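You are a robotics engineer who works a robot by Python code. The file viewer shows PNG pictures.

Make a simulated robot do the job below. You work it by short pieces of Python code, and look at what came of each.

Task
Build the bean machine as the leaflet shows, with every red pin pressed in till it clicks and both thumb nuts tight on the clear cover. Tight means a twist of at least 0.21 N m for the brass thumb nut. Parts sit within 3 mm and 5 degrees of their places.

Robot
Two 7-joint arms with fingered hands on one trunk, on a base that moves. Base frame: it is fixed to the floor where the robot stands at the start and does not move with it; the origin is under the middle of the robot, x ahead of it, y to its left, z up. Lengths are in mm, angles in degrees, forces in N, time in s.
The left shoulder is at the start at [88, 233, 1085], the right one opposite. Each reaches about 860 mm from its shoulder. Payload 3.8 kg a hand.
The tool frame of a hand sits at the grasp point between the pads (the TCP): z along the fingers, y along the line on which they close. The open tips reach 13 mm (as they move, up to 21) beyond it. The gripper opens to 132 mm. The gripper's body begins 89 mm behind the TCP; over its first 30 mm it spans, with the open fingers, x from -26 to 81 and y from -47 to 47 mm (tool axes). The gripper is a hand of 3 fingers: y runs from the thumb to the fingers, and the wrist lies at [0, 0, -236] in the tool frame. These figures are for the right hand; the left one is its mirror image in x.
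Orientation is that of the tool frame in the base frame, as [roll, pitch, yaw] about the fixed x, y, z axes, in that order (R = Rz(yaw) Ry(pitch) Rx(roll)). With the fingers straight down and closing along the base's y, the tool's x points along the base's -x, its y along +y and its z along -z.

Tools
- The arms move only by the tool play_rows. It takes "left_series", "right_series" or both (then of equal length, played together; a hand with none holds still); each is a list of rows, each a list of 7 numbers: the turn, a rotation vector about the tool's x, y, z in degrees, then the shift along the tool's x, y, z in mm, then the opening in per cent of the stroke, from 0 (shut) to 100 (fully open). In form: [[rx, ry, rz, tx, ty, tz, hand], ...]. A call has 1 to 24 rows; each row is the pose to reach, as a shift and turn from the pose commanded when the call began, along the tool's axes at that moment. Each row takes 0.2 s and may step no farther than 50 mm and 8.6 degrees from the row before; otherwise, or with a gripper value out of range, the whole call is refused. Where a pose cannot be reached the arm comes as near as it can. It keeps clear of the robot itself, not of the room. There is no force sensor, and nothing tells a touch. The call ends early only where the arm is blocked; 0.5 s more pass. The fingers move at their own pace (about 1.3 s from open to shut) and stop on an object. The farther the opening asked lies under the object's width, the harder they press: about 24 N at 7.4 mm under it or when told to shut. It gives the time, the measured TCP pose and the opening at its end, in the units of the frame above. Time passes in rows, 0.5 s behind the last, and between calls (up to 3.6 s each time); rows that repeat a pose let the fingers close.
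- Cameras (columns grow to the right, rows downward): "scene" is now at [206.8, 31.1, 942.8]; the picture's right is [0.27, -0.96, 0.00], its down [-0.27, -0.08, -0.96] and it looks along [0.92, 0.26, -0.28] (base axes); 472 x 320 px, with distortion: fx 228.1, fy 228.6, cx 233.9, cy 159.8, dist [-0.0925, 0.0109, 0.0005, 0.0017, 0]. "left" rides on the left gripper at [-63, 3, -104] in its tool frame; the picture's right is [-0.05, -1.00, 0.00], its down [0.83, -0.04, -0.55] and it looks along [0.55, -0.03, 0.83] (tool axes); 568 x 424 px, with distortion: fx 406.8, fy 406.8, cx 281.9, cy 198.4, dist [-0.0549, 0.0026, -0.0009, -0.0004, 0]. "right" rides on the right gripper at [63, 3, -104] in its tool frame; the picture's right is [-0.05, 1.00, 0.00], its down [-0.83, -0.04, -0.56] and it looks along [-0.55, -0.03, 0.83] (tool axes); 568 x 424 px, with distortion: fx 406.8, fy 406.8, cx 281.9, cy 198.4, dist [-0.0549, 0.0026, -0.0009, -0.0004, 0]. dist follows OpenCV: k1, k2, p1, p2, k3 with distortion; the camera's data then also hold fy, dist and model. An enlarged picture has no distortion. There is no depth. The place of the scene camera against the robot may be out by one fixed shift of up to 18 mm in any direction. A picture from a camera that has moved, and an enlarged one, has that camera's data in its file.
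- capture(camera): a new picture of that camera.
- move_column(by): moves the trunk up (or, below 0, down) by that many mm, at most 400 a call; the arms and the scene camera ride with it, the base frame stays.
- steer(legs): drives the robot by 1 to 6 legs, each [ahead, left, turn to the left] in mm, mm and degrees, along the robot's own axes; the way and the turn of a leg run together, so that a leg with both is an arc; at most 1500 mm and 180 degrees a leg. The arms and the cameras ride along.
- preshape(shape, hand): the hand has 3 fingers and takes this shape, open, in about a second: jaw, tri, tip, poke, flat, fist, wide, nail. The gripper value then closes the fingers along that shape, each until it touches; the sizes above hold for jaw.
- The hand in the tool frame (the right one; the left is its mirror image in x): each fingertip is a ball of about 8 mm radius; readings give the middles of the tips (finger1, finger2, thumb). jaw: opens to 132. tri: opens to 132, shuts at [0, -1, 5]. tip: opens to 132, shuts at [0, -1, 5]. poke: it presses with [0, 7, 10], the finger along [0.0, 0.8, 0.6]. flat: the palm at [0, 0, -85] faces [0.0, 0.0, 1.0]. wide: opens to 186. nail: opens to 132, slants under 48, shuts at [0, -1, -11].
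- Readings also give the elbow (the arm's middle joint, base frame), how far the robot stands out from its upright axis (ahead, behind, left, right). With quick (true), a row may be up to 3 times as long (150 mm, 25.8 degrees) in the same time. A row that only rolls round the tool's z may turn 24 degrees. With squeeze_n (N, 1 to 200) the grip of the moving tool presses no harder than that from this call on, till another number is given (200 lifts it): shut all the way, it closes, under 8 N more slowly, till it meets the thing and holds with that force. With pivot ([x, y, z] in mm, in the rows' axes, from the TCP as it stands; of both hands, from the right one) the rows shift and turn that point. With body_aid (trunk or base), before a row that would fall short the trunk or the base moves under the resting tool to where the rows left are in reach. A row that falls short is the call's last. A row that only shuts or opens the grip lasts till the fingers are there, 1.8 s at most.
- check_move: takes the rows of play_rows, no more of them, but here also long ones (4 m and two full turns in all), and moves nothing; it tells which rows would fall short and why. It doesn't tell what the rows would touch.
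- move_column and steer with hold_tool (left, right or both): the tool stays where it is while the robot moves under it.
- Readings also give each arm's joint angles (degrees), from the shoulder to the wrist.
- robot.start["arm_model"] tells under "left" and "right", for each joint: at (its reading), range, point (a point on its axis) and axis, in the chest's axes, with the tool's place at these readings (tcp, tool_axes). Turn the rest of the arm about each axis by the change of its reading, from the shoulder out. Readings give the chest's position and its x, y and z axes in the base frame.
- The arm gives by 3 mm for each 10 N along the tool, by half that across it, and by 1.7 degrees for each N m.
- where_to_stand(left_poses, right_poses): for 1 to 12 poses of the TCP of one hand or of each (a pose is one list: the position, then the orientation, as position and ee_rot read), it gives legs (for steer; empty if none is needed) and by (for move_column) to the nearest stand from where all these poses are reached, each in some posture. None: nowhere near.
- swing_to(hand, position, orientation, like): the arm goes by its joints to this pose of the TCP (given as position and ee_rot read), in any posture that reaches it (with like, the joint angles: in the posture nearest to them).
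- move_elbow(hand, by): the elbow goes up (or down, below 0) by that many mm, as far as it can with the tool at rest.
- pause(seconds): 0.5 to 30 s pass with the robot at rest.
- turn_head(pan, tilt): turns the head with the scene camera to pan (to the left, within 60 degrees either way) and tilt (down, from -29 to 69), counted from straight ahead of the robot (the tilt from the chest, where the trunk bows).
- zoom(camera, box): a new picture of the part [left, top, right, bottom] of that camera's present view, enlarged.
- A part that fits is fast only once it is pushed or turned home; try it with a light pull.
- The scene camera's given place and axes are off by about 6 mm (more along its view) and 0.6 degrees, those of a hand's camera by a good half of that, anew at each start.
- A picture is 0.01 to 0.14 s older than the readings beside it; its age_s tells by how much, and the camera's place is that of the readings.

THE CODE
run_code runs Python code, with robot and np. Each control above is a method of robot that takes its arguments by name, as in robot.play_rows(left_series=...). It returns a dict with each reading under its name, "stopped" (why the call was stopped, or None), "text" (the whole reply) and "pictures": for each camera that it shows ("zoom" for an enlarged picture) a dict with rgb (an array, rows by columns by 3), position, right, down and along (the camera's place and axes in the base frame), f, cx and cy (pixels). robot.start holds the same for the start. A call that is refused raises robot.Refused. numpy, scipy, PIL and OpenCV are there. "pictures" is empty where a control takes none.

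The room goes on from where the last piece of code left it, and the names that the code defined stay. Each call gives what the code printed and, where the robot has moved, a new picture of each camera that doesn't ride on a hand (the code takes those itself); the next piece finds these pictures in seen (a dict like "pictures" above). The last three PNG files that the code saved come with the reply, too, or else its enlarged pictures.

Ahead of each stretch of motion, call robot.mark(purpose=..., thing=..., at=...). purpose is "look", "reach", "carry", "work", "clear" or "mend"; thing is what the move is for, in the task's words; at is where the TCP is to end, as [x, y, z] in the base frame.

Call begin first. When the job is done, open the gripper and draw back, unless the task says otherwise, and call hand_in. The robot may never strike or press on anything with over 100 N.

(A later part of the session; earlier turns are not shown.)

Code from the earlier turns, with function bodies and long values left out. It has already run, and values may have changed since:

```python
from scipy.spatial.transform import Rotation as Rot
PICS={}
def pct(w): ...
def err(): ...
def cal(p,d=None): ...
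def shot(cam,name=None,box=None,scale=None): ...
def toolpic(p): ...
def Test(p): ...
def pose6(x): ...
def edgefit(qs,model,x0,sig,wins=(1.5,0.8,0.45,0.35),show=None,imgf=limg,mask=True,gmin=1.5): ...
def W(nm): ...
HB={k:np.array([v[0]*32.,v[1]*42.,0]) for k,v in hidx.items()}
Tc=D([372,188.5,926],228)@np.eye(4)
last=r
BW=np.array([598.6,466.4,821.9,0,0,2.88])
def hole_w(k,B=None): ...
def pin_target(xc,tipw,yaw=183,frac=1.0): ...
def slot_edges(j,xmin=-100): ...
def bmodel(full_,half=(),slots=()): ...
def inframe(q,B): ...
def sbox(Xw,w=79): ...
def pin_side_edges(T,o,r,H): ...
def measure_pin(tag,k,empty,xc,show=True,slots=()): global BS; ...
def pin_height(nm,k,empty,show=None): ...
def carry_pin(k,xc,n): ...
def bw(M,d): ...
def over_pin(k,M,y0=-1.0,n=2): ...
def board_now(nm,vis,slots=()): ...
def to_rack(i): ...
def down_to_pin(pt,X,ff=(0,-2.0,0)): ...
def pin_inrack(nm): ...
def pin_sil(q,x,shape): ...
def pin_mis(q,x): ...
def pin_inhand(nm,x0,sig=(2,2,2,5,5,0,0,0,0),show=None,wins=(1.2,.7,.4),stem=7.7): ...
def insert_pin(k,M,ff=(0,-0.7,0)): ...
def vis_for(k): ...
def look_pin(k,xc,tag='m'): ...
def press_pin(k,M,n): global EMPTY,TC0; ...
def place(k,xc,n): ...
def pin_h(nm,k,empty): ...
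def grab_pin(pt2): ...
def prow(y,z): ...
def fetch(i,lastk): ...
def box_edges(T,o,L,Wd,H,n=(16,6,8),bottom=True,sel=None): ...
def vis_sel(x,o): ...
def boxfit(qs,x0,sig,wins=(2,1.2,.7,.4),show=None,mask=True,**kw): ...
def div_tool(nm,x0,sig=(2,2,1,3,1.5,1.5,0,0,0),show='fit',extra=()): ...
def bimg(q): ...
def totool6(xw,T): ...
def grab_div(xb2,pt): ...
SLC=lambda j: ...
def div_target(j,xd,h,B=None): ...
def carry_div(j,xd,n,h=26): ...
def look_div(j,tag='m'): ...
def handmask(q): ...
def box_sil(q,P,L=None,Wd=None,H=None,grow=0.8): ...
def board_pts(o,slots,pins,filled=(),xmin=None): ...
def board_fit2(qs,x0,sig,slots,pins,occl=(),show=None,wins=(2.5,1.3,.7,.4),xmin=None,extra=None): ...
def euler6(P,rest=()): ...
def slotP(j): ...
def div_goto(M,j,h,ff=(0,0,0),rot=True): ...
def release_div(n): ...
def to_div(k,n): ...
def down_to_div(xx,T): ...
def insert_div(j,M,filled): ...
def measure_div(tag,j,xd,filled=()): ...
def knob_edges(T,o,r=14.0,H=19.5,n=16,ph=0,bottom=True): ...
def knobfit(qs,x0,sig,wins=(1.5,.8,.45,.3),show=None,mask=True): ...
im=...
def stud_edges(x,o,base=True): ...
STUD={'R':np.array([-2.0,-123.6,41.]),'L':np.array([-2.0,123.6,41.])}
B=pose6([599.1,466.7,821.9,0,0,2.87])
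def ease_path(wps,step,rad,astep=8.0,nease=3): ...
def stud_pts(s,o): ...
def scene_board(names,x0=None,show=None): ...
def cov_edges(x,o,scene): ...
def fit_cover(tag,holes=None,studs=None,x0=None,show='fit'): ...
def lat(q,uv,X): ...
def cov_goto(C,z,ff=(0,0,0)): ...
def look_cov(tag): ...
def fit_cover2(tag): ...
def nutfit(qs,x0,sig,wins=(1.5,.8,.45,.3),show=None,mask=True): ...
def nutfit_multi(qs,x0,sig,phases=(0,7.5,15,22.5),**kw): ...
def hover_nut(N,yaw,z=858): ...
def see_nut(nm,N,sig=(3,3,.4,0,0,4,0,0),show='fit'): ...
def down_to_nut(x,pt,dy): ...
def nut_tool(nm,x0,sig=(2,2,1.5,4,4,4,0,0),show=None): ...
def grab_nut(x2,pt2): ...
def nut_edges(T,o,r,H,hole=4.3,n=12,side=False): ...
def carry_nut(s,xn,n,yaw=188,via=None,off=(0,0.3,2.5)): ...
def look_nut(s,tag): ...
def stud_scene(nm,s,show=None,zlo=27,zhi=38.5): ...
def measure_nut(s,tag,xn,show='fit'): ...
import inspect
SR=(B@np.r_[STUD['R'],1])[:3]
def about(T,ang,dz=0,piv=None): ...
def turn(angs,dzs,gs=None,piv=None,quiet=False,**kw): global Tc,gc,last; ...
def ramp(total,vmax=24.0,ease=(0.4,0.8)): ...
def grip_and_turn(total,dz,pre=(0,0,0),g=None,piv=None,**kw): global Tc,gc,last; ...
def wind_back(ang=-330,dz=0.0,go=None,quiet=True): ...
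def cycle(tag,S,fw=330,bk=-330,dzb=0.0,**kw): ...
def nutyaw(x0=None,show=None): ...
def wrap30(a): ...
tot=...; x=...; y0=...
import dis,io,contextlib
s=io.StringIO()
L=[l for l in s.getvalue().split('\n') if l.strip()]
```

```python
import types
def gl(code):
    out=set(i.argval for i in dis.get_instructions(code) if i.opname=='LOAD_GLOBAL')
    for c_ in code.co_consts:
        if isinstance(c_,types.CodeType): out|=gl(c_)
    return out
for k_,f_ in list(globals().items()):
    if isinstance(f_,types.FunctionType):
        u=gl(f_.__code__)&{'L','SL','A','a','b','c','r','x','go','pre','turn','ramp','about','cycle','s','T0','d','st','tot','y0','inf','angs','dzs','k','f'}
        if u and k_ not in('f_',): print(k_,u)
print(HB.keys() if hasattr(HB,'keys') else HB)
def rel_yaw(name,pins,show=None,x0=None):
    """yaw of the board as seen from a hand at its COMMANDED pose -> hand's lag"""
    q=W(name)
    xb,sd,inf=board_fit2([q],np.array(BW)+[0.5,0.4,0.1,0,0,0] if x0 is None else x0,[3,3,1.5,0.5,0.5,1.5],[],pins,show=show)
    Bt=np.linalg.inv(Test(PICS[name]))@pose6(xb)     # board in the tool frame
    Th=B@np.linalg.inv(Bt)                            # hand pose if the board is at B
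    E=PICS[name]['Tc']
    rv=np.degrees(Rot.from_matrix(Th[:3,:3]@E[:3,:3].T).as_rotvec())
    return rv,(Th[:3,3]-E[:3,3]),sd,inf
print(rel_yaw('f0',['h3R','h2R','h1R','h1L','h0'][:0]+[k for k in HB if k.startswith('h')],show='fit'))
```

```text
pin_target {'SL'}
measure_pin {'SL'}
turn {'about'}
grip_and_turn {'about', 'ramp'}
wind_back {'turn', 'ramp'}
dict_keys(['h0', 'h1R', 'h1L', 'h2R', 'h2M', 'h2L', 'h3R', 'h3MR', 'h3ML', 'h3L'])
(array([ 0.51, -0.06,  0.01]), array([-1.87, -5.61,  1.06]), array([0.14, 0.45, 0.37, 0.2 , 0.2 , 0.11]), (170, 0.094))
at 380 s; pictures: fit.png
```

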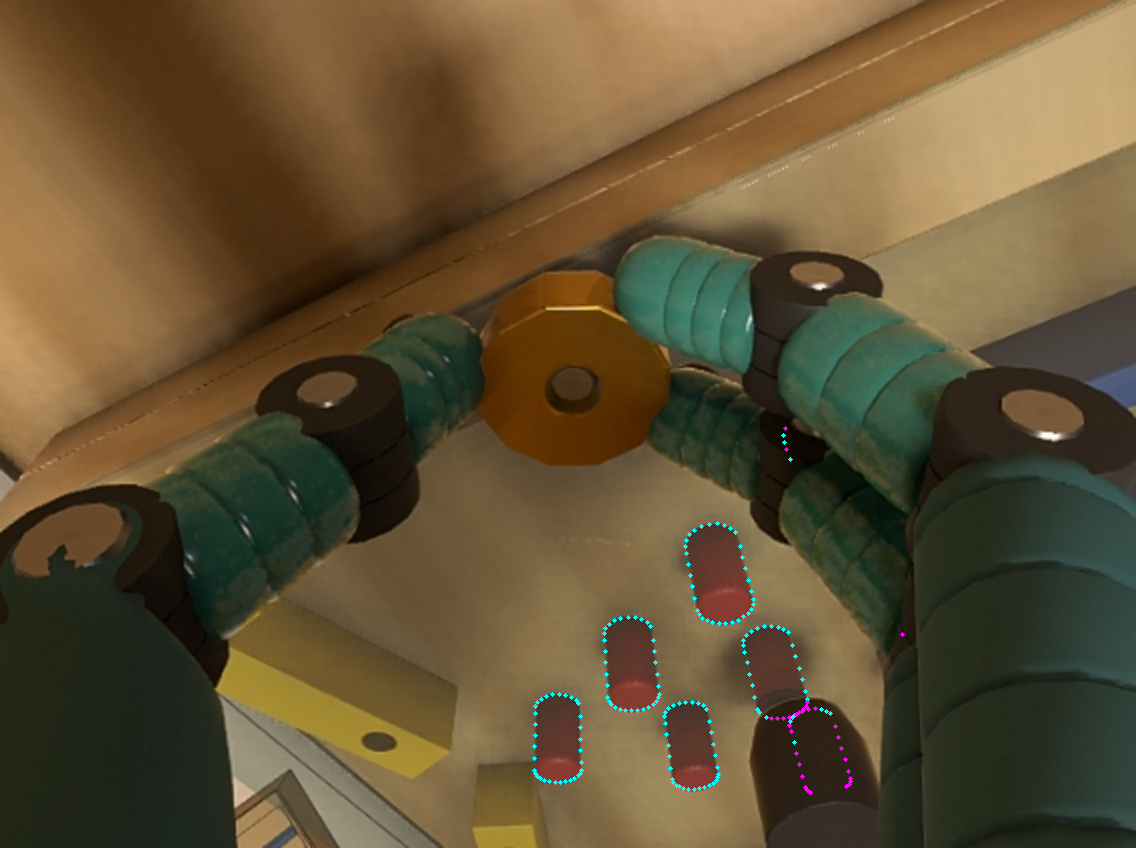

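```python
RP=['h0','h1R','h2R','h1L','h2M']
robot.mark(purpose='work', thing='brass thumb nut 1 (new grip to tighten)', at=[604,344,864])
print('loaded',rel_yaw('f0',RP))
r=turn([0],[0],[pct(32)])
shot('right','f1'); print('free',rel_yaw('f1',RP))
x,inf=nutyaw(); print(x,inf)
```

```text
loaded (array([ 0.48, -0.06,  0.02]), array([-1.86, -5.64,  1.15]), array([0.14, 0.45, 0.37, 0.2 , 0.2 , 0.11]), (161, 0.09))
t 381.2 pos [604.3, 344.8, 863.9] [179.5, 0.5, -111.2] w 30.3 err [-0.4  0.5  2.1] [ 0.65  0.29 -0.2 ]
   q [100.6, 58.1, -62.1, 108.3, 89.7, -95.2, -66.4] tips [[12.0, 21.9, 5.4], [-12.0, 24.4, 4.2], [0.2, -24.1, 4.5]]
free (array([ 0.88,  0.17, -0.17]), array([-0.61, -2.31,  1.48]), array([0.14, 0.44, 0.37, 0.21, 0.2 , 0.11]), (162, 0.094))
[  -1.99    1.26    0.24  179.8     0.35 -164.23   15.24   11.08] (49, 0.011)
at 381 s; pictures: scene, f1.png, c.png
```

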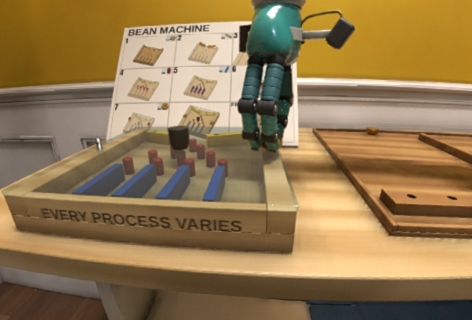

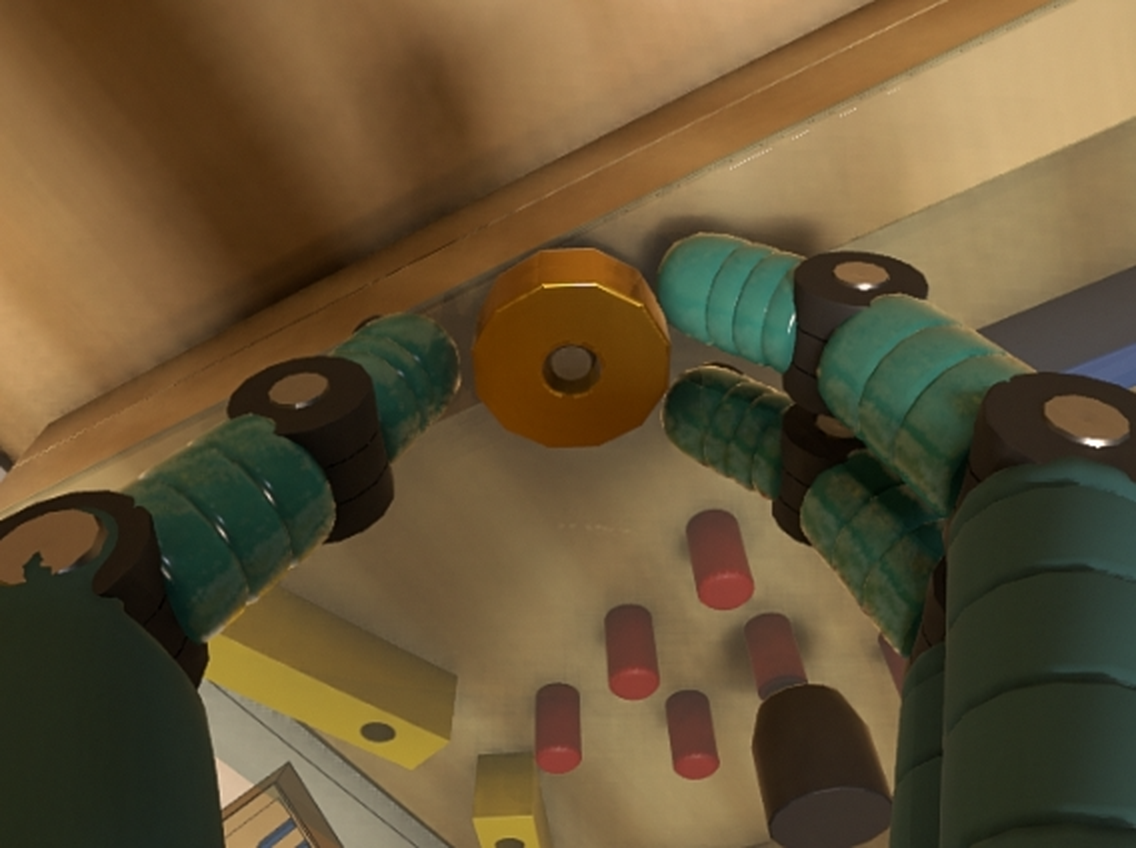

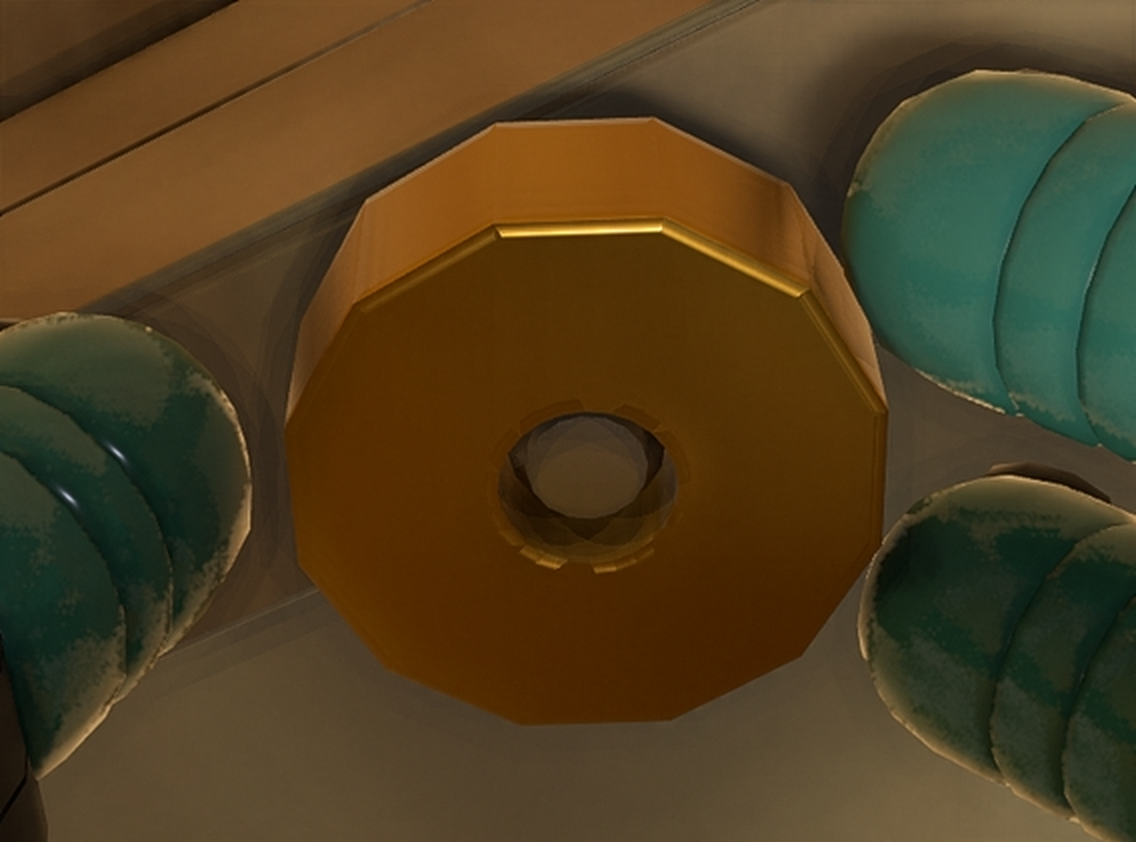

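```python
PIV=np.array([0.1,1.95,0])
robot.mark(purpose='work', thing='brass thumb nut 1 (tighten)', at=[604,344,864])
TL=[]
def probe(tag,pins,x0=None):
    shot('right','f2'); rv,dp,sd,inf=rel_yaw('f2',pins)
    x,infn=nutyaw()
    cy=euler6(Tc)[5]
    e=err()
    nutw=(cy+rv[2])-x[5]       # nut's yaw against the board (mod 30)
    TL.append((tag,cy,rv,dp,x,e))
    print(f"{tag}: cmd yaw {cy:.1f} cam lag {rv[2]:+.2f} read lag {e[1][2]:+.2f} q7 {last['right_joint angles'][6]} | in-hand {x[:3].round(2)} {x[5]%30:.2f} | nut yaw {nutw%30:.2f} | dp {dp.round(1)} err {e[0].round(1)} w {last['right_grip_width']} n {inf[0]},{infn[0]}")
probe('open',RP)
shot('scene','s_ref')
r=turn([0,0,3,6],[0,0,0,0],[pct(8)]*4,quiet=True,squeeze_n=18)
probe('6',RP)
a=shot('scene','a',sbox(SR,60))
```

```text
open: cmd yaw -111.0 cam lag -0.17 read lag -0.20 q7 -66.4 | in-hand [-1.99  1.25  0.29] 15.87 | nut yaw 22.96 | dp [-0.6 -2.3  1.5] err [-0.4  0.5  2.1] w 30.3 n 160,49
6: cmd yaw -117.0 cam lag +0.15 read lag +0.00 q7 -60.8 | in-hand [-2.48  1.49 -0.3 ] 10.46 | nut yaw 22.69 | dp [-0.6 -2.6  0.7] err [ 0.  -2.   0.8] w 22.5 n 148,34
at 383 s; pictures: scene, f2.png, c.png, a.png
```

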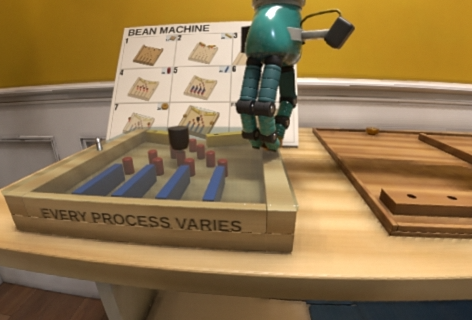

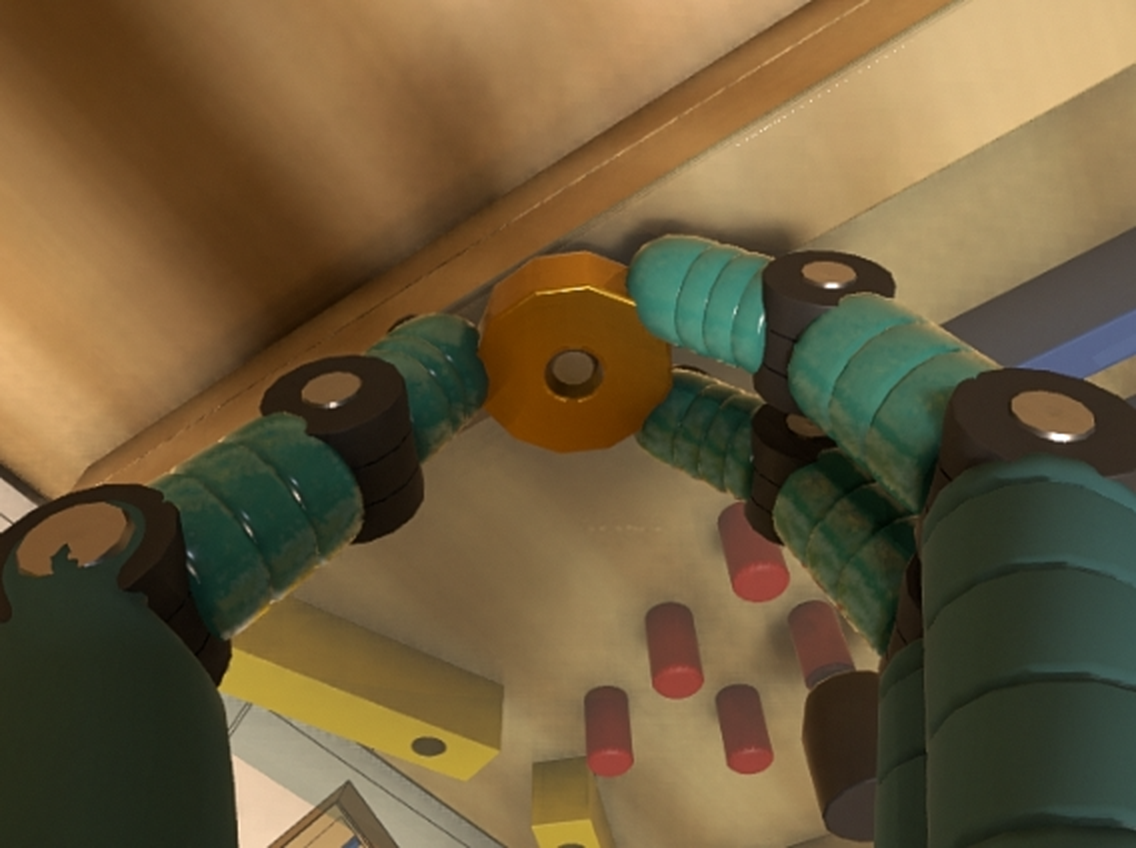

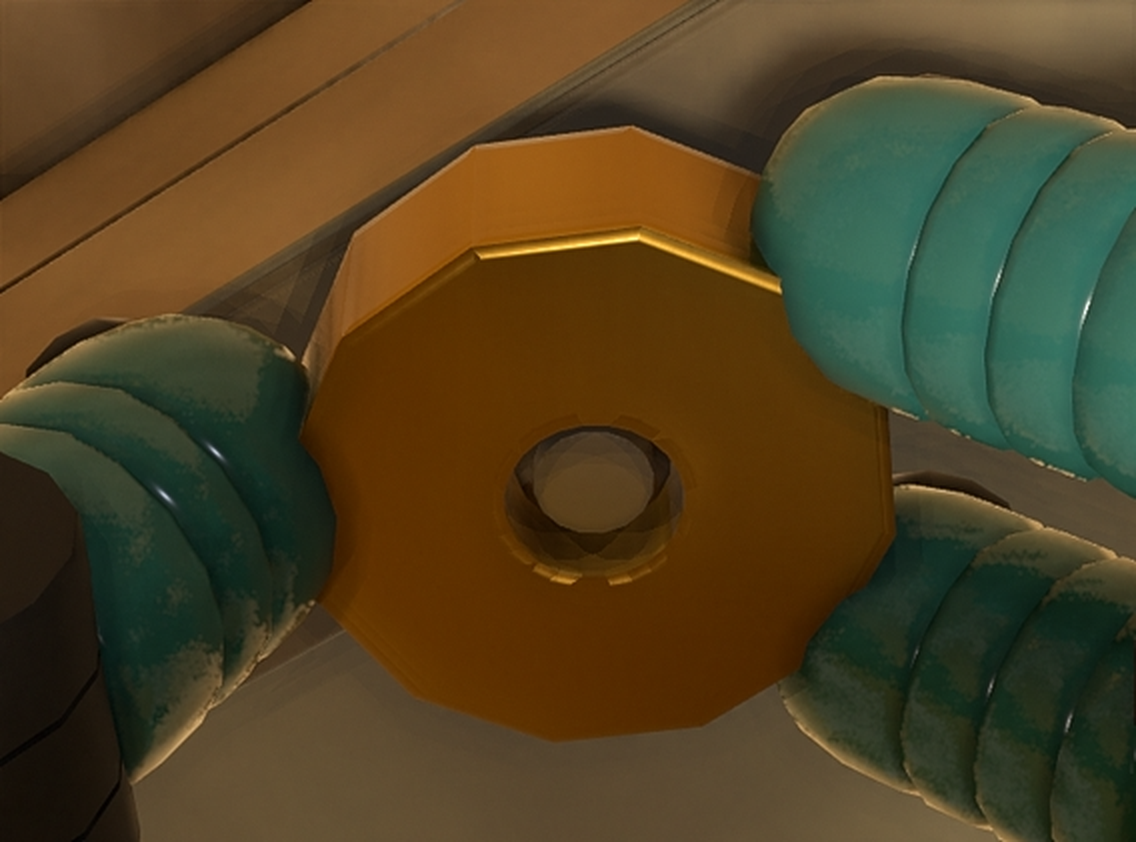

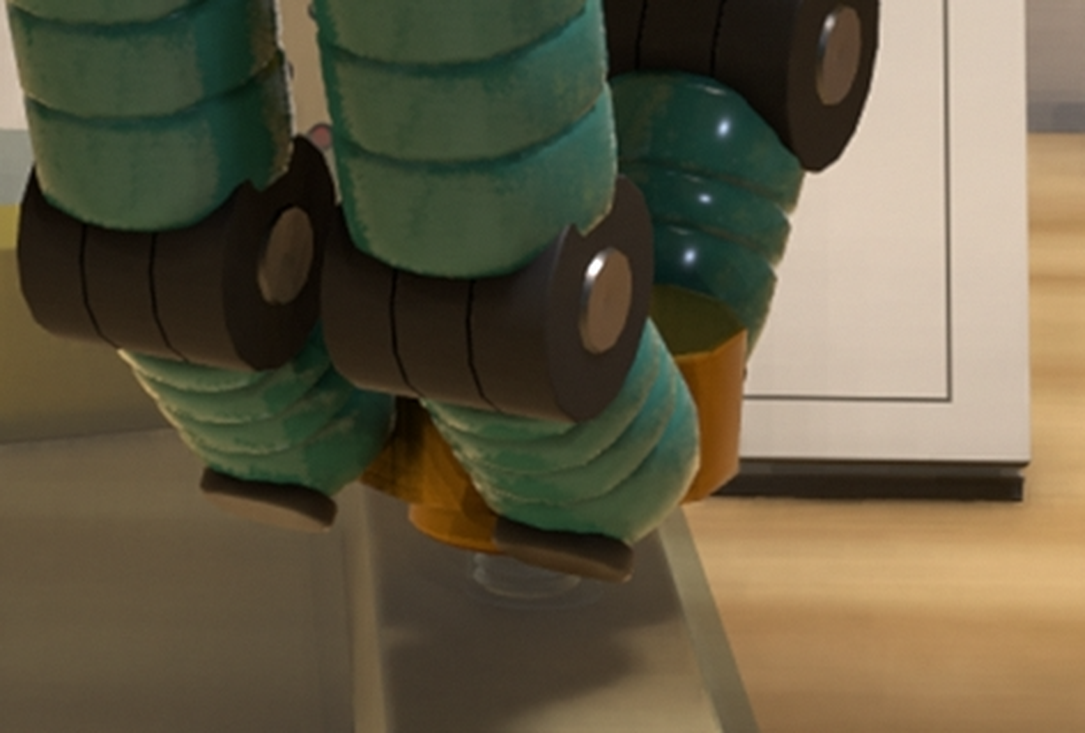

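```python
r=turn([2.5,5],[0,0],quiet=True)
probe('11',RP)
print(r['right_fingertips'])
a=shot('scene','a',sbox(SR,60))
```

```text
11: cmd yaw -122.0 cam lag +0.13 read lag +0.00 q7 -55.6 | in-hand [-3.26  1.36 -0.09] 5.18 | nut yaw 22.95 | dp [-0.9 -2.8  0.4] err [-1.3 -2.6  2.1] w 21.9 n 125,32
[[11.9, 17.1, 5.0], [-11.9, 19.6, 4.8], [0.4, -18.2, 2.8]]
at 384 s; pictures: scene, f2.png, c.png, a.png
```

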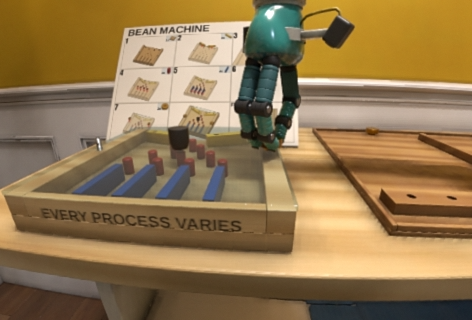

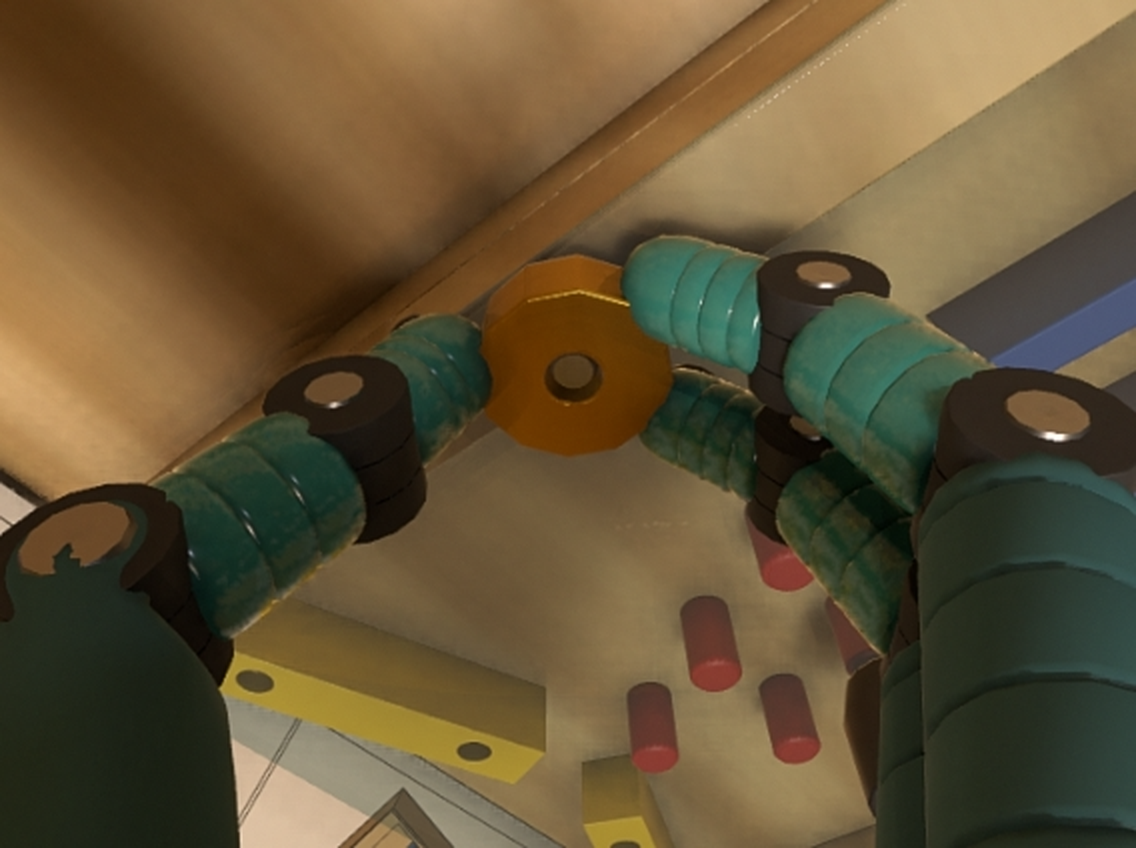

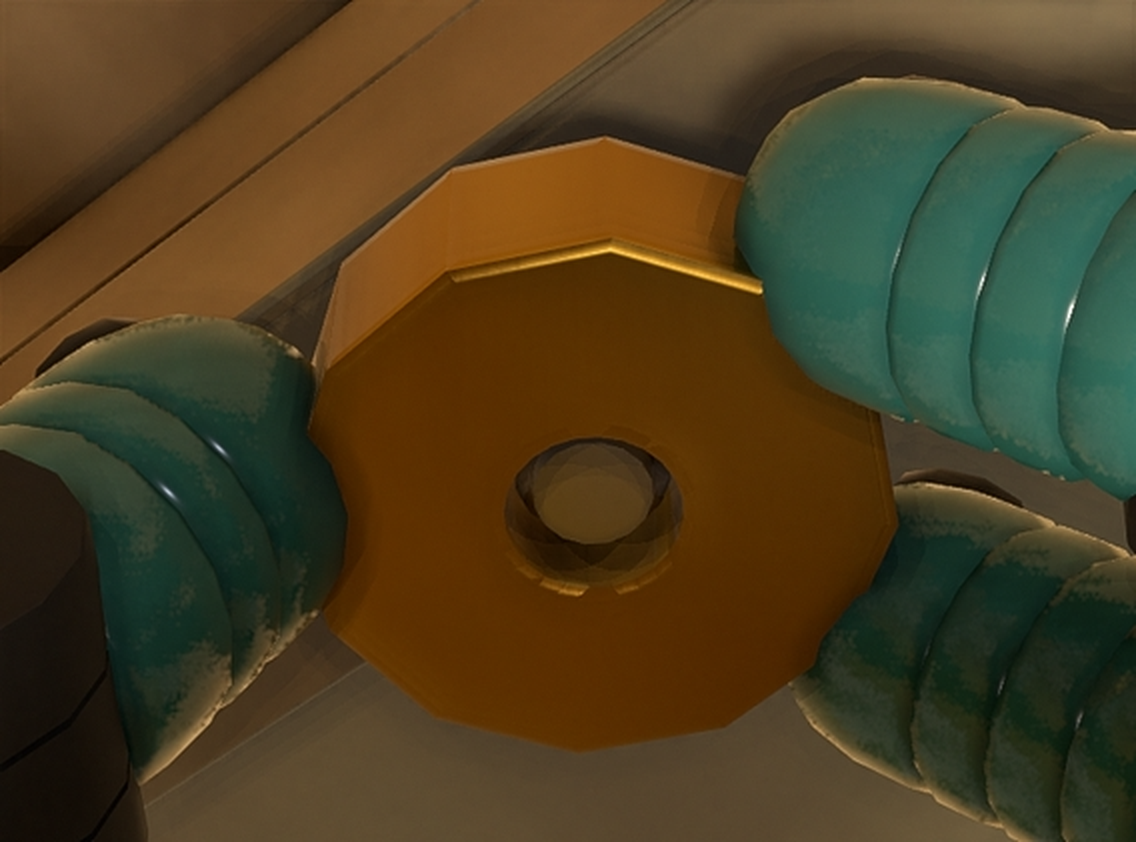

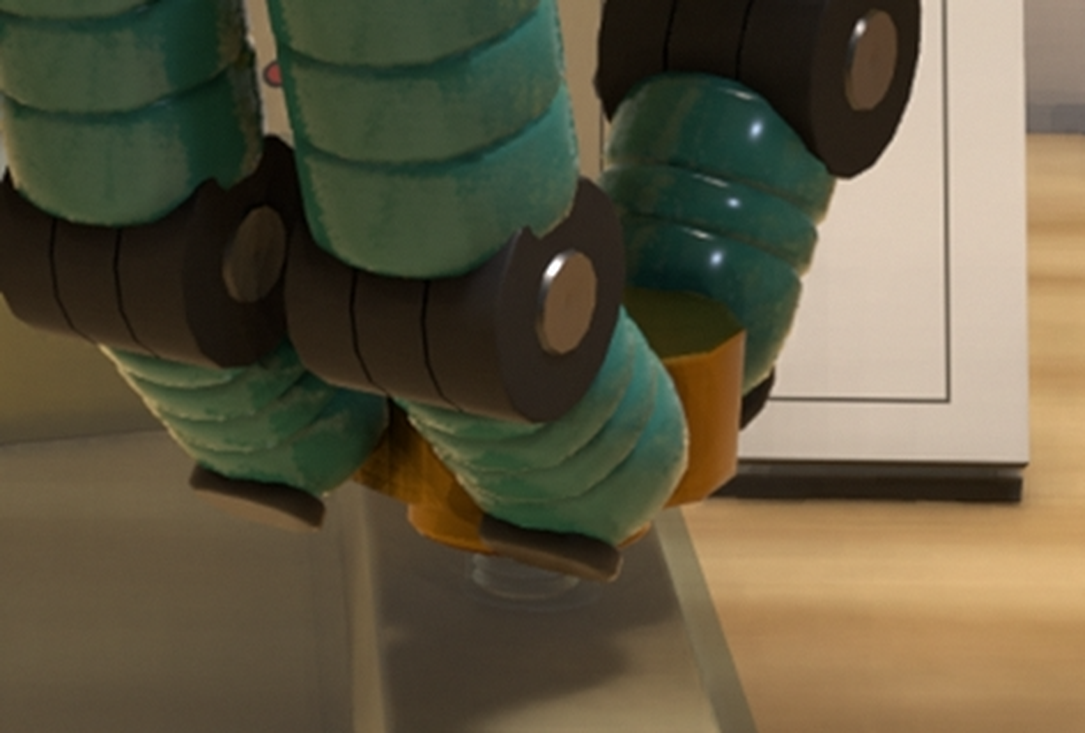

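```python
r=turn([0,0,0,2,4],[0]*5,[0]*5,quiet=True,squeeze_n=200)
probe('15 full',RP)
print(r['right_fingertips'], r['t'])
a=shot('scene','a',sbox(SR,60))
```

```text
15 full: cmd yaw -126.0 cam lag +0.39 read lag +0.30 q7 -51.9 | in-hand [-3.4   1.3  -0.15] 1.95 | nut yaw 22.44 | dp [-1.4 -3.   0.9] err [-1.5 -2.7  2.1] w 21.5 n 112,31
[[12.5, 16.5, 3.6], [-11.9, 19.6, 4.8], [0.4, -18.2, 2.8]] 384.8
at 385 s; pictures: scene, f2.png, c.png, a.png
```

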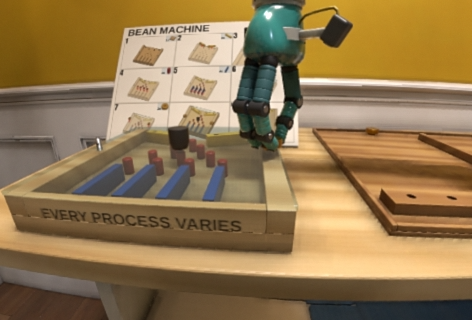

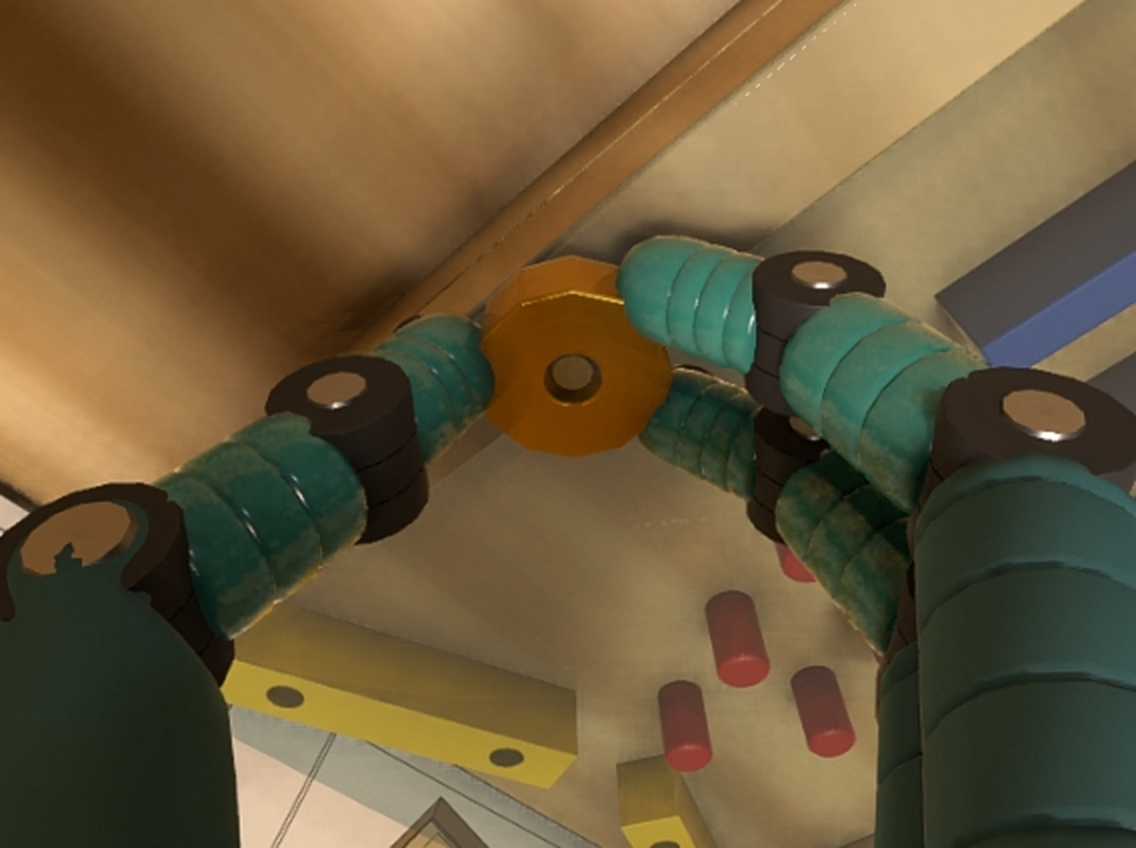

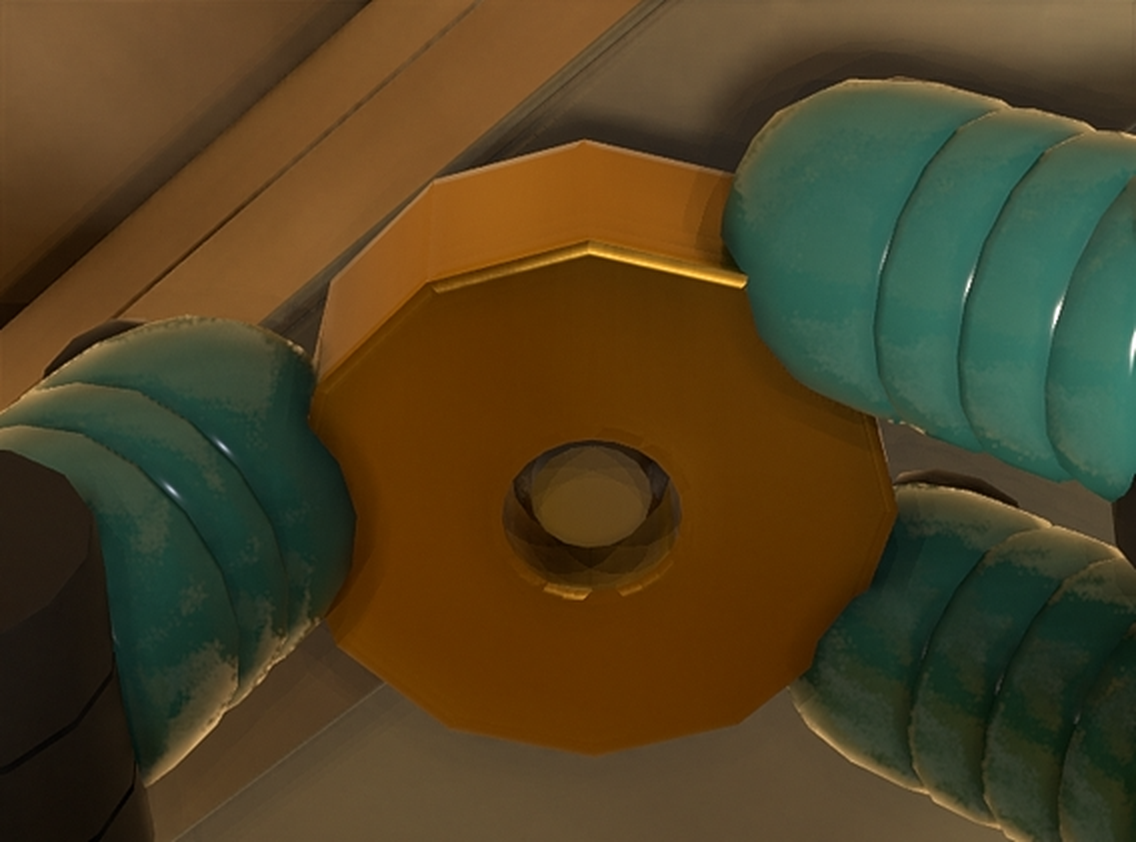

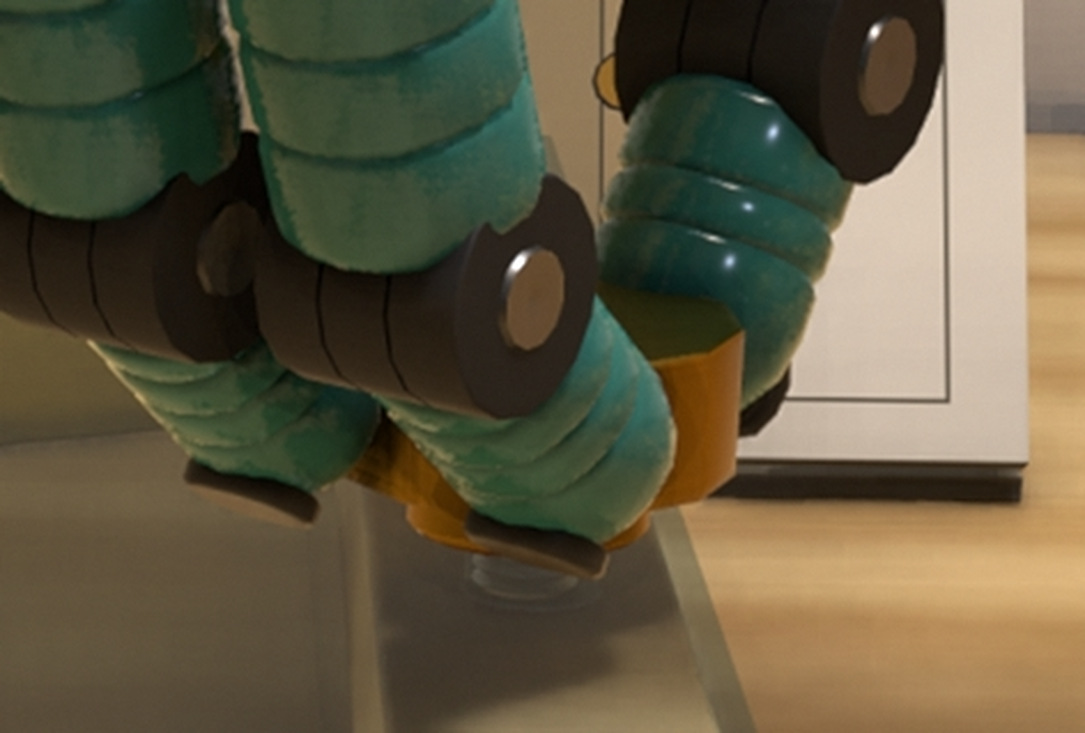

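```python
r=turn([1.7,3.4,5],[0]*3,quiet=True)
probe('20 full',['h0','h1R','h1L','h2M'])
print(r['right_fingertips'], r['t'])
a=shot('scene','a',sbox(SR,60))
```

```text
20 full: cmd yaw -131.0 cam lag +0.32 read lag +0.30 q7 -46.6 | in-hand [-3.7   1.21 -0.3 ] 27.06 | nut yaw 22.26 | dp [-1.7 -2.8  0.7] err [-1.2 -1.3  2.2] w 21.2 n 85,32
[[11.9, 15.8, 4.2], [-11.9, 19.6, 4.8], [0.4, -18.2, 2.8]] 385.7
at 386 s; pictures: scene, f2.png, c.png, a.png
```

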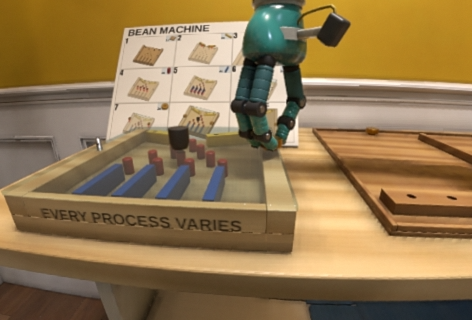

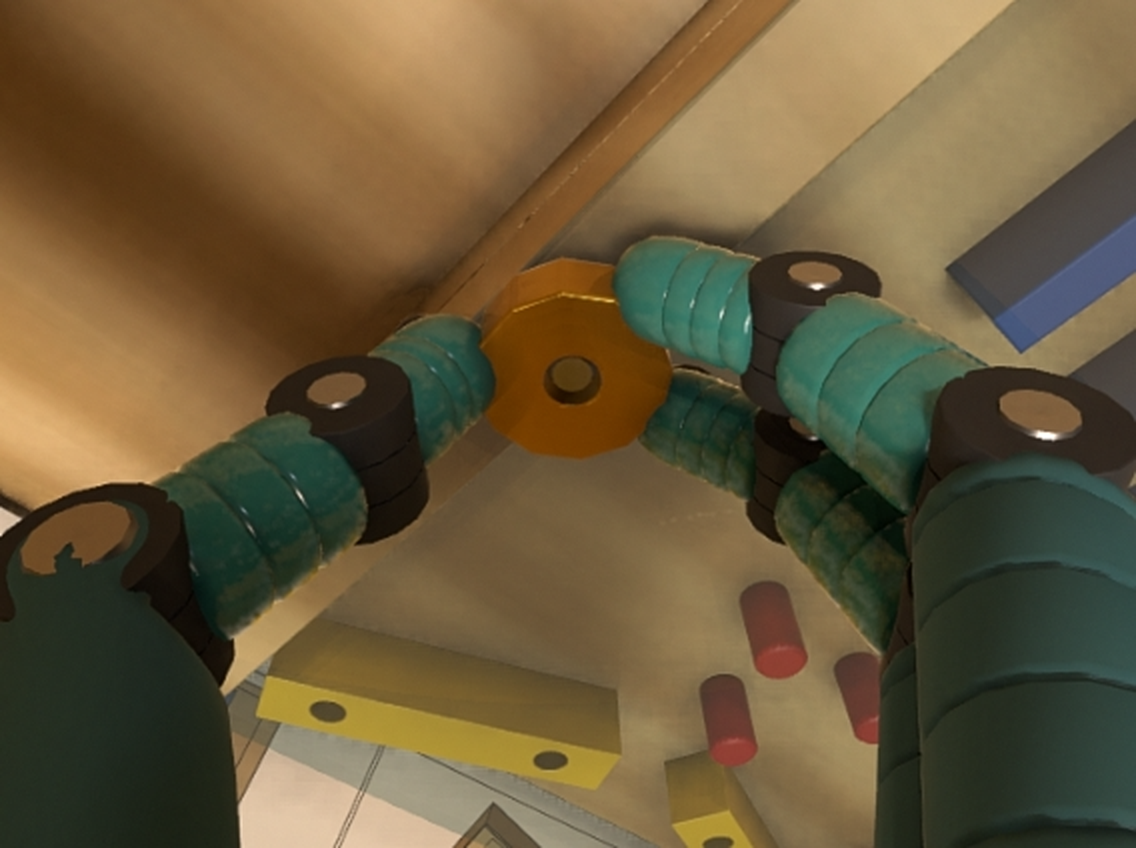

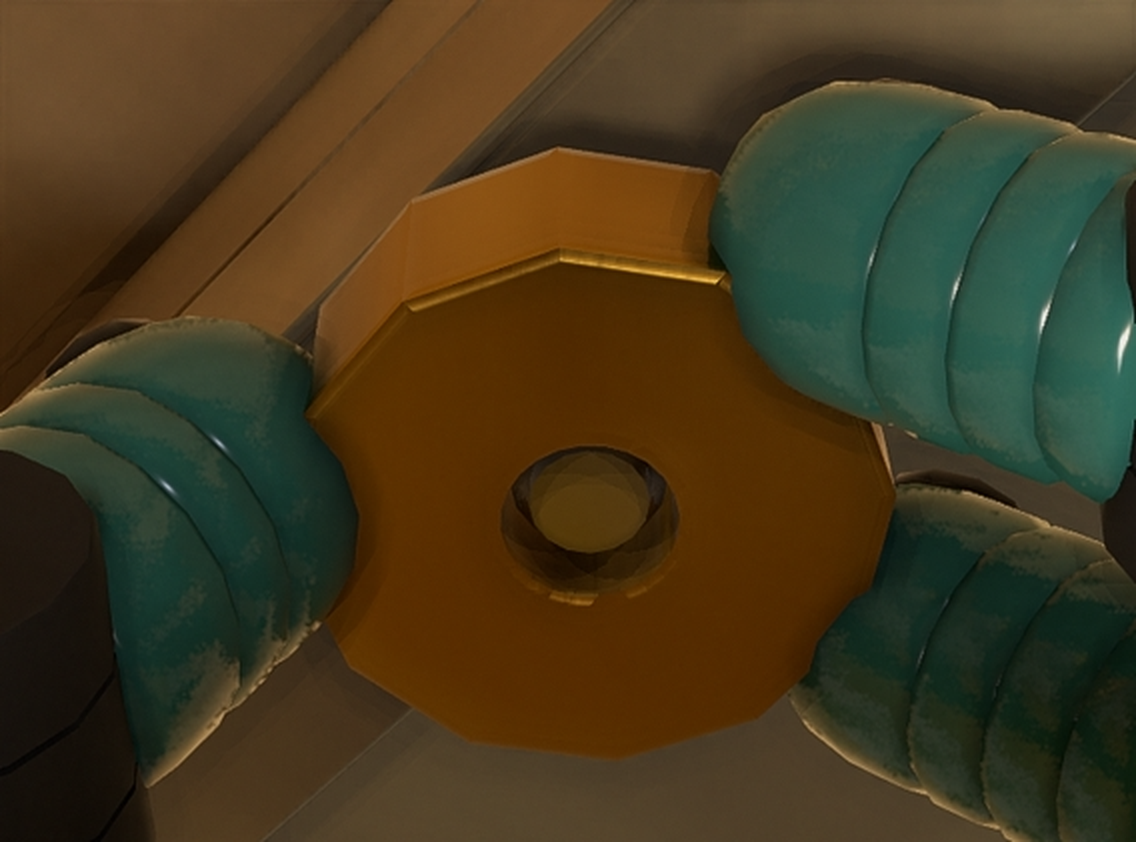

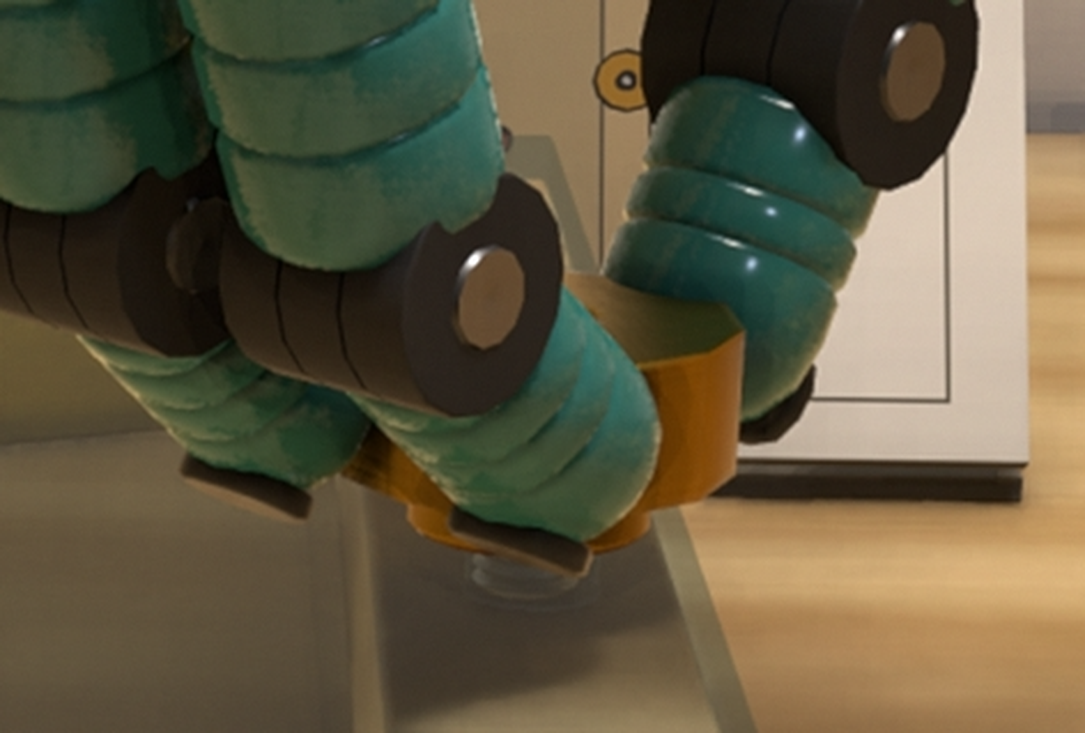

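```python
from PIL import Image
def enh(name,box,z=3):
    im=PICS[name]['rgb'][box[1]:box[3],box[0]:box[2]].astype(float)
    lo,hi=np.percentile(im,1),np.percentile(im,90)
    im=np.clip((im-lo)/(hi-lo),0,1)*255
    return np.array(Image.fromarray(im.astype(np.uint8)).resize(((box[2]-box[0])*z,(box[3]-box[1])*z),Image.BICUBIC))
bx=(420,500,640,680)
im=np.hstack([enh('pre',bx),enh('a_prev',(420,465,640,645))])
Image.fromarray(im).save('cmp.png')
SLW_=(B@np.r_[STUD['L'],1])[:3]
shot('scene','ls',sbox(SLW_-np.array([0,0,8]),50))
```

```text
Traceback (most recent call last):
  File "code187", line 8, in <module>
    im=np.hstack([enh('pre',bx),enh('a_prev',(420,465,640,645))])
                  ~~~^^^^^^^^^^
  File "code187", line 4, in enh
    lo,hi=np.percentile(im,1),np.percentile(im,90)
          ~~~~~~~~~~~~~^^^^^^
IndexError: index -1 is out of bounds for axis 0 with size 0
at 386 s; pictures: none, as the robot has not moved
```

```python
print(PICS['pre']['rgb'].shape, PICS['pre']['s'], PICS['pre']['f'])
def enh(name,box,z=3):
    im0=PICS[name]['rgb']; im0=np.array(Image.fromarray(im0).resize((1085,733),Image.BICUBIC))
    im=im0[box[1]:box[3],box[0]:box[2]].astype(float)
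    lo,hi=np.percentile(im,1),np.percentile(im,85)
    im=np.clip((im-lo)/(hi-lo),0,1)*255
    return np.array(Image.fromarray(im.astype(np.uint8)).resize(((box[2]-box[0])*z,(box[3]-box[1])*z),Image.BICUBIC))
im=np.hstack([enh('pre',(430,500,630,680)),enh('a_prev',(430,465,630,645))])
Image.fromarray(im).save('cmp.png')
SLW_=(B@np.r_[STUD['L'],1])[:3]
q_=shot('scene','ls',sbox(SLW_-np.array([0,0,8]),50))
```

```text
(319, 472, 3) 2.3 1759.0
at 386 s; pictures: cmp.png, ls.png
```

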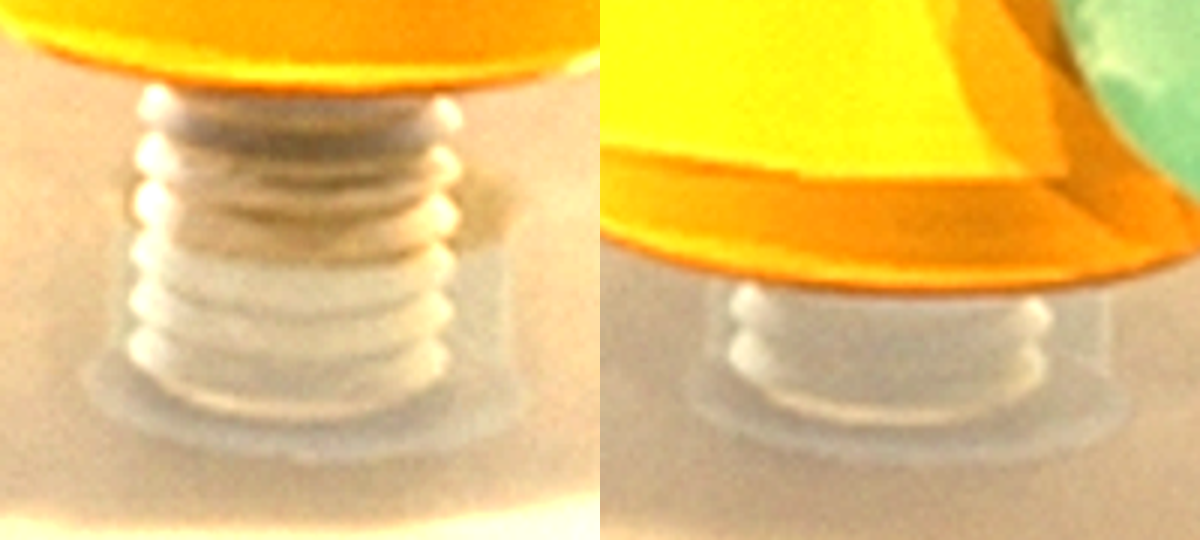

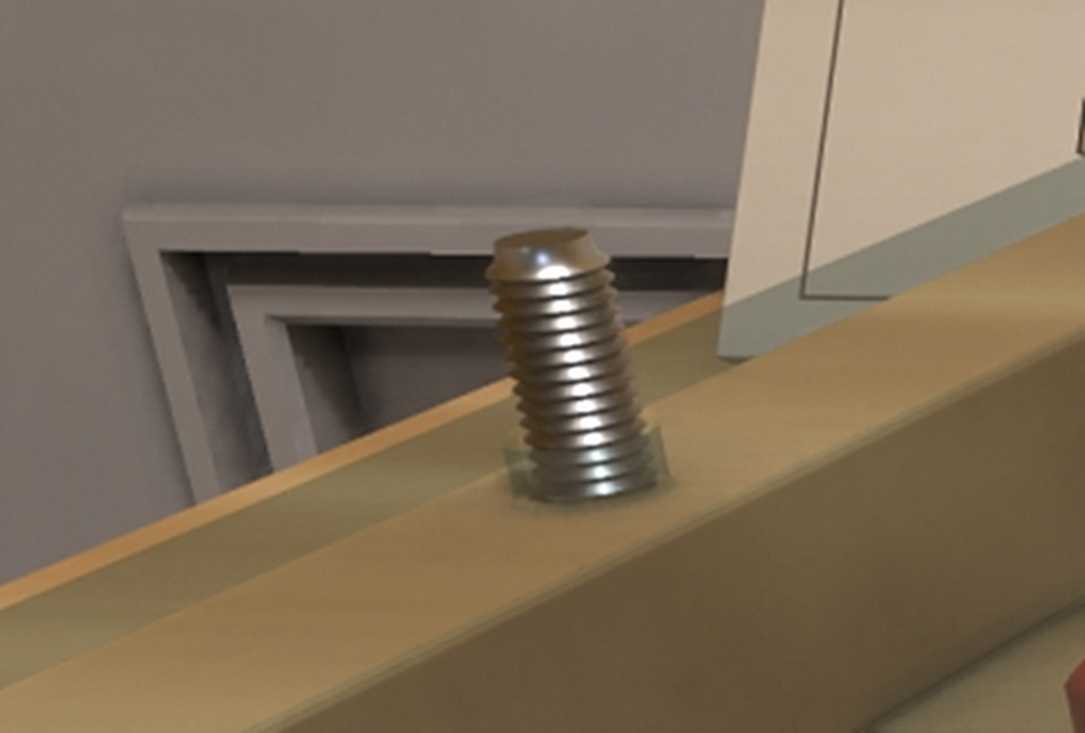

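```python
r=turn([10,24],[0]*2,quiet=True)
x,infn=nutyaw(); e=err()
print('in-hand',x[:6].round(2),'err',e,'q7',r['right_joint angles'][6], 'cmd',euler6(Tc)[5], r['right_fingertips'])
print('nut yaw',(euler6(Tc)[5]+e[1][2]+0.05-x[5])%30)
a=shot('scene','a',sbox(SR,60))
q_=shot('right','f2')
```

```text
in-hand [  -2.14    1.86   -3.5   177.86    4.33 -164.06] err (array([-2.52, -2.23,  1.11]), array([0.05, 0.36, 0.4 ])) q7 -22.7 cmd -155.00000000000006 [[11.7, 14.3, 3.9], [-11.9, 19.6, 4.8], [0.4, -18.2, 2.8]]
nut yaw 9.506708236384867
at 387 s; pictures: scene, c.png, a.png, f2.png
```

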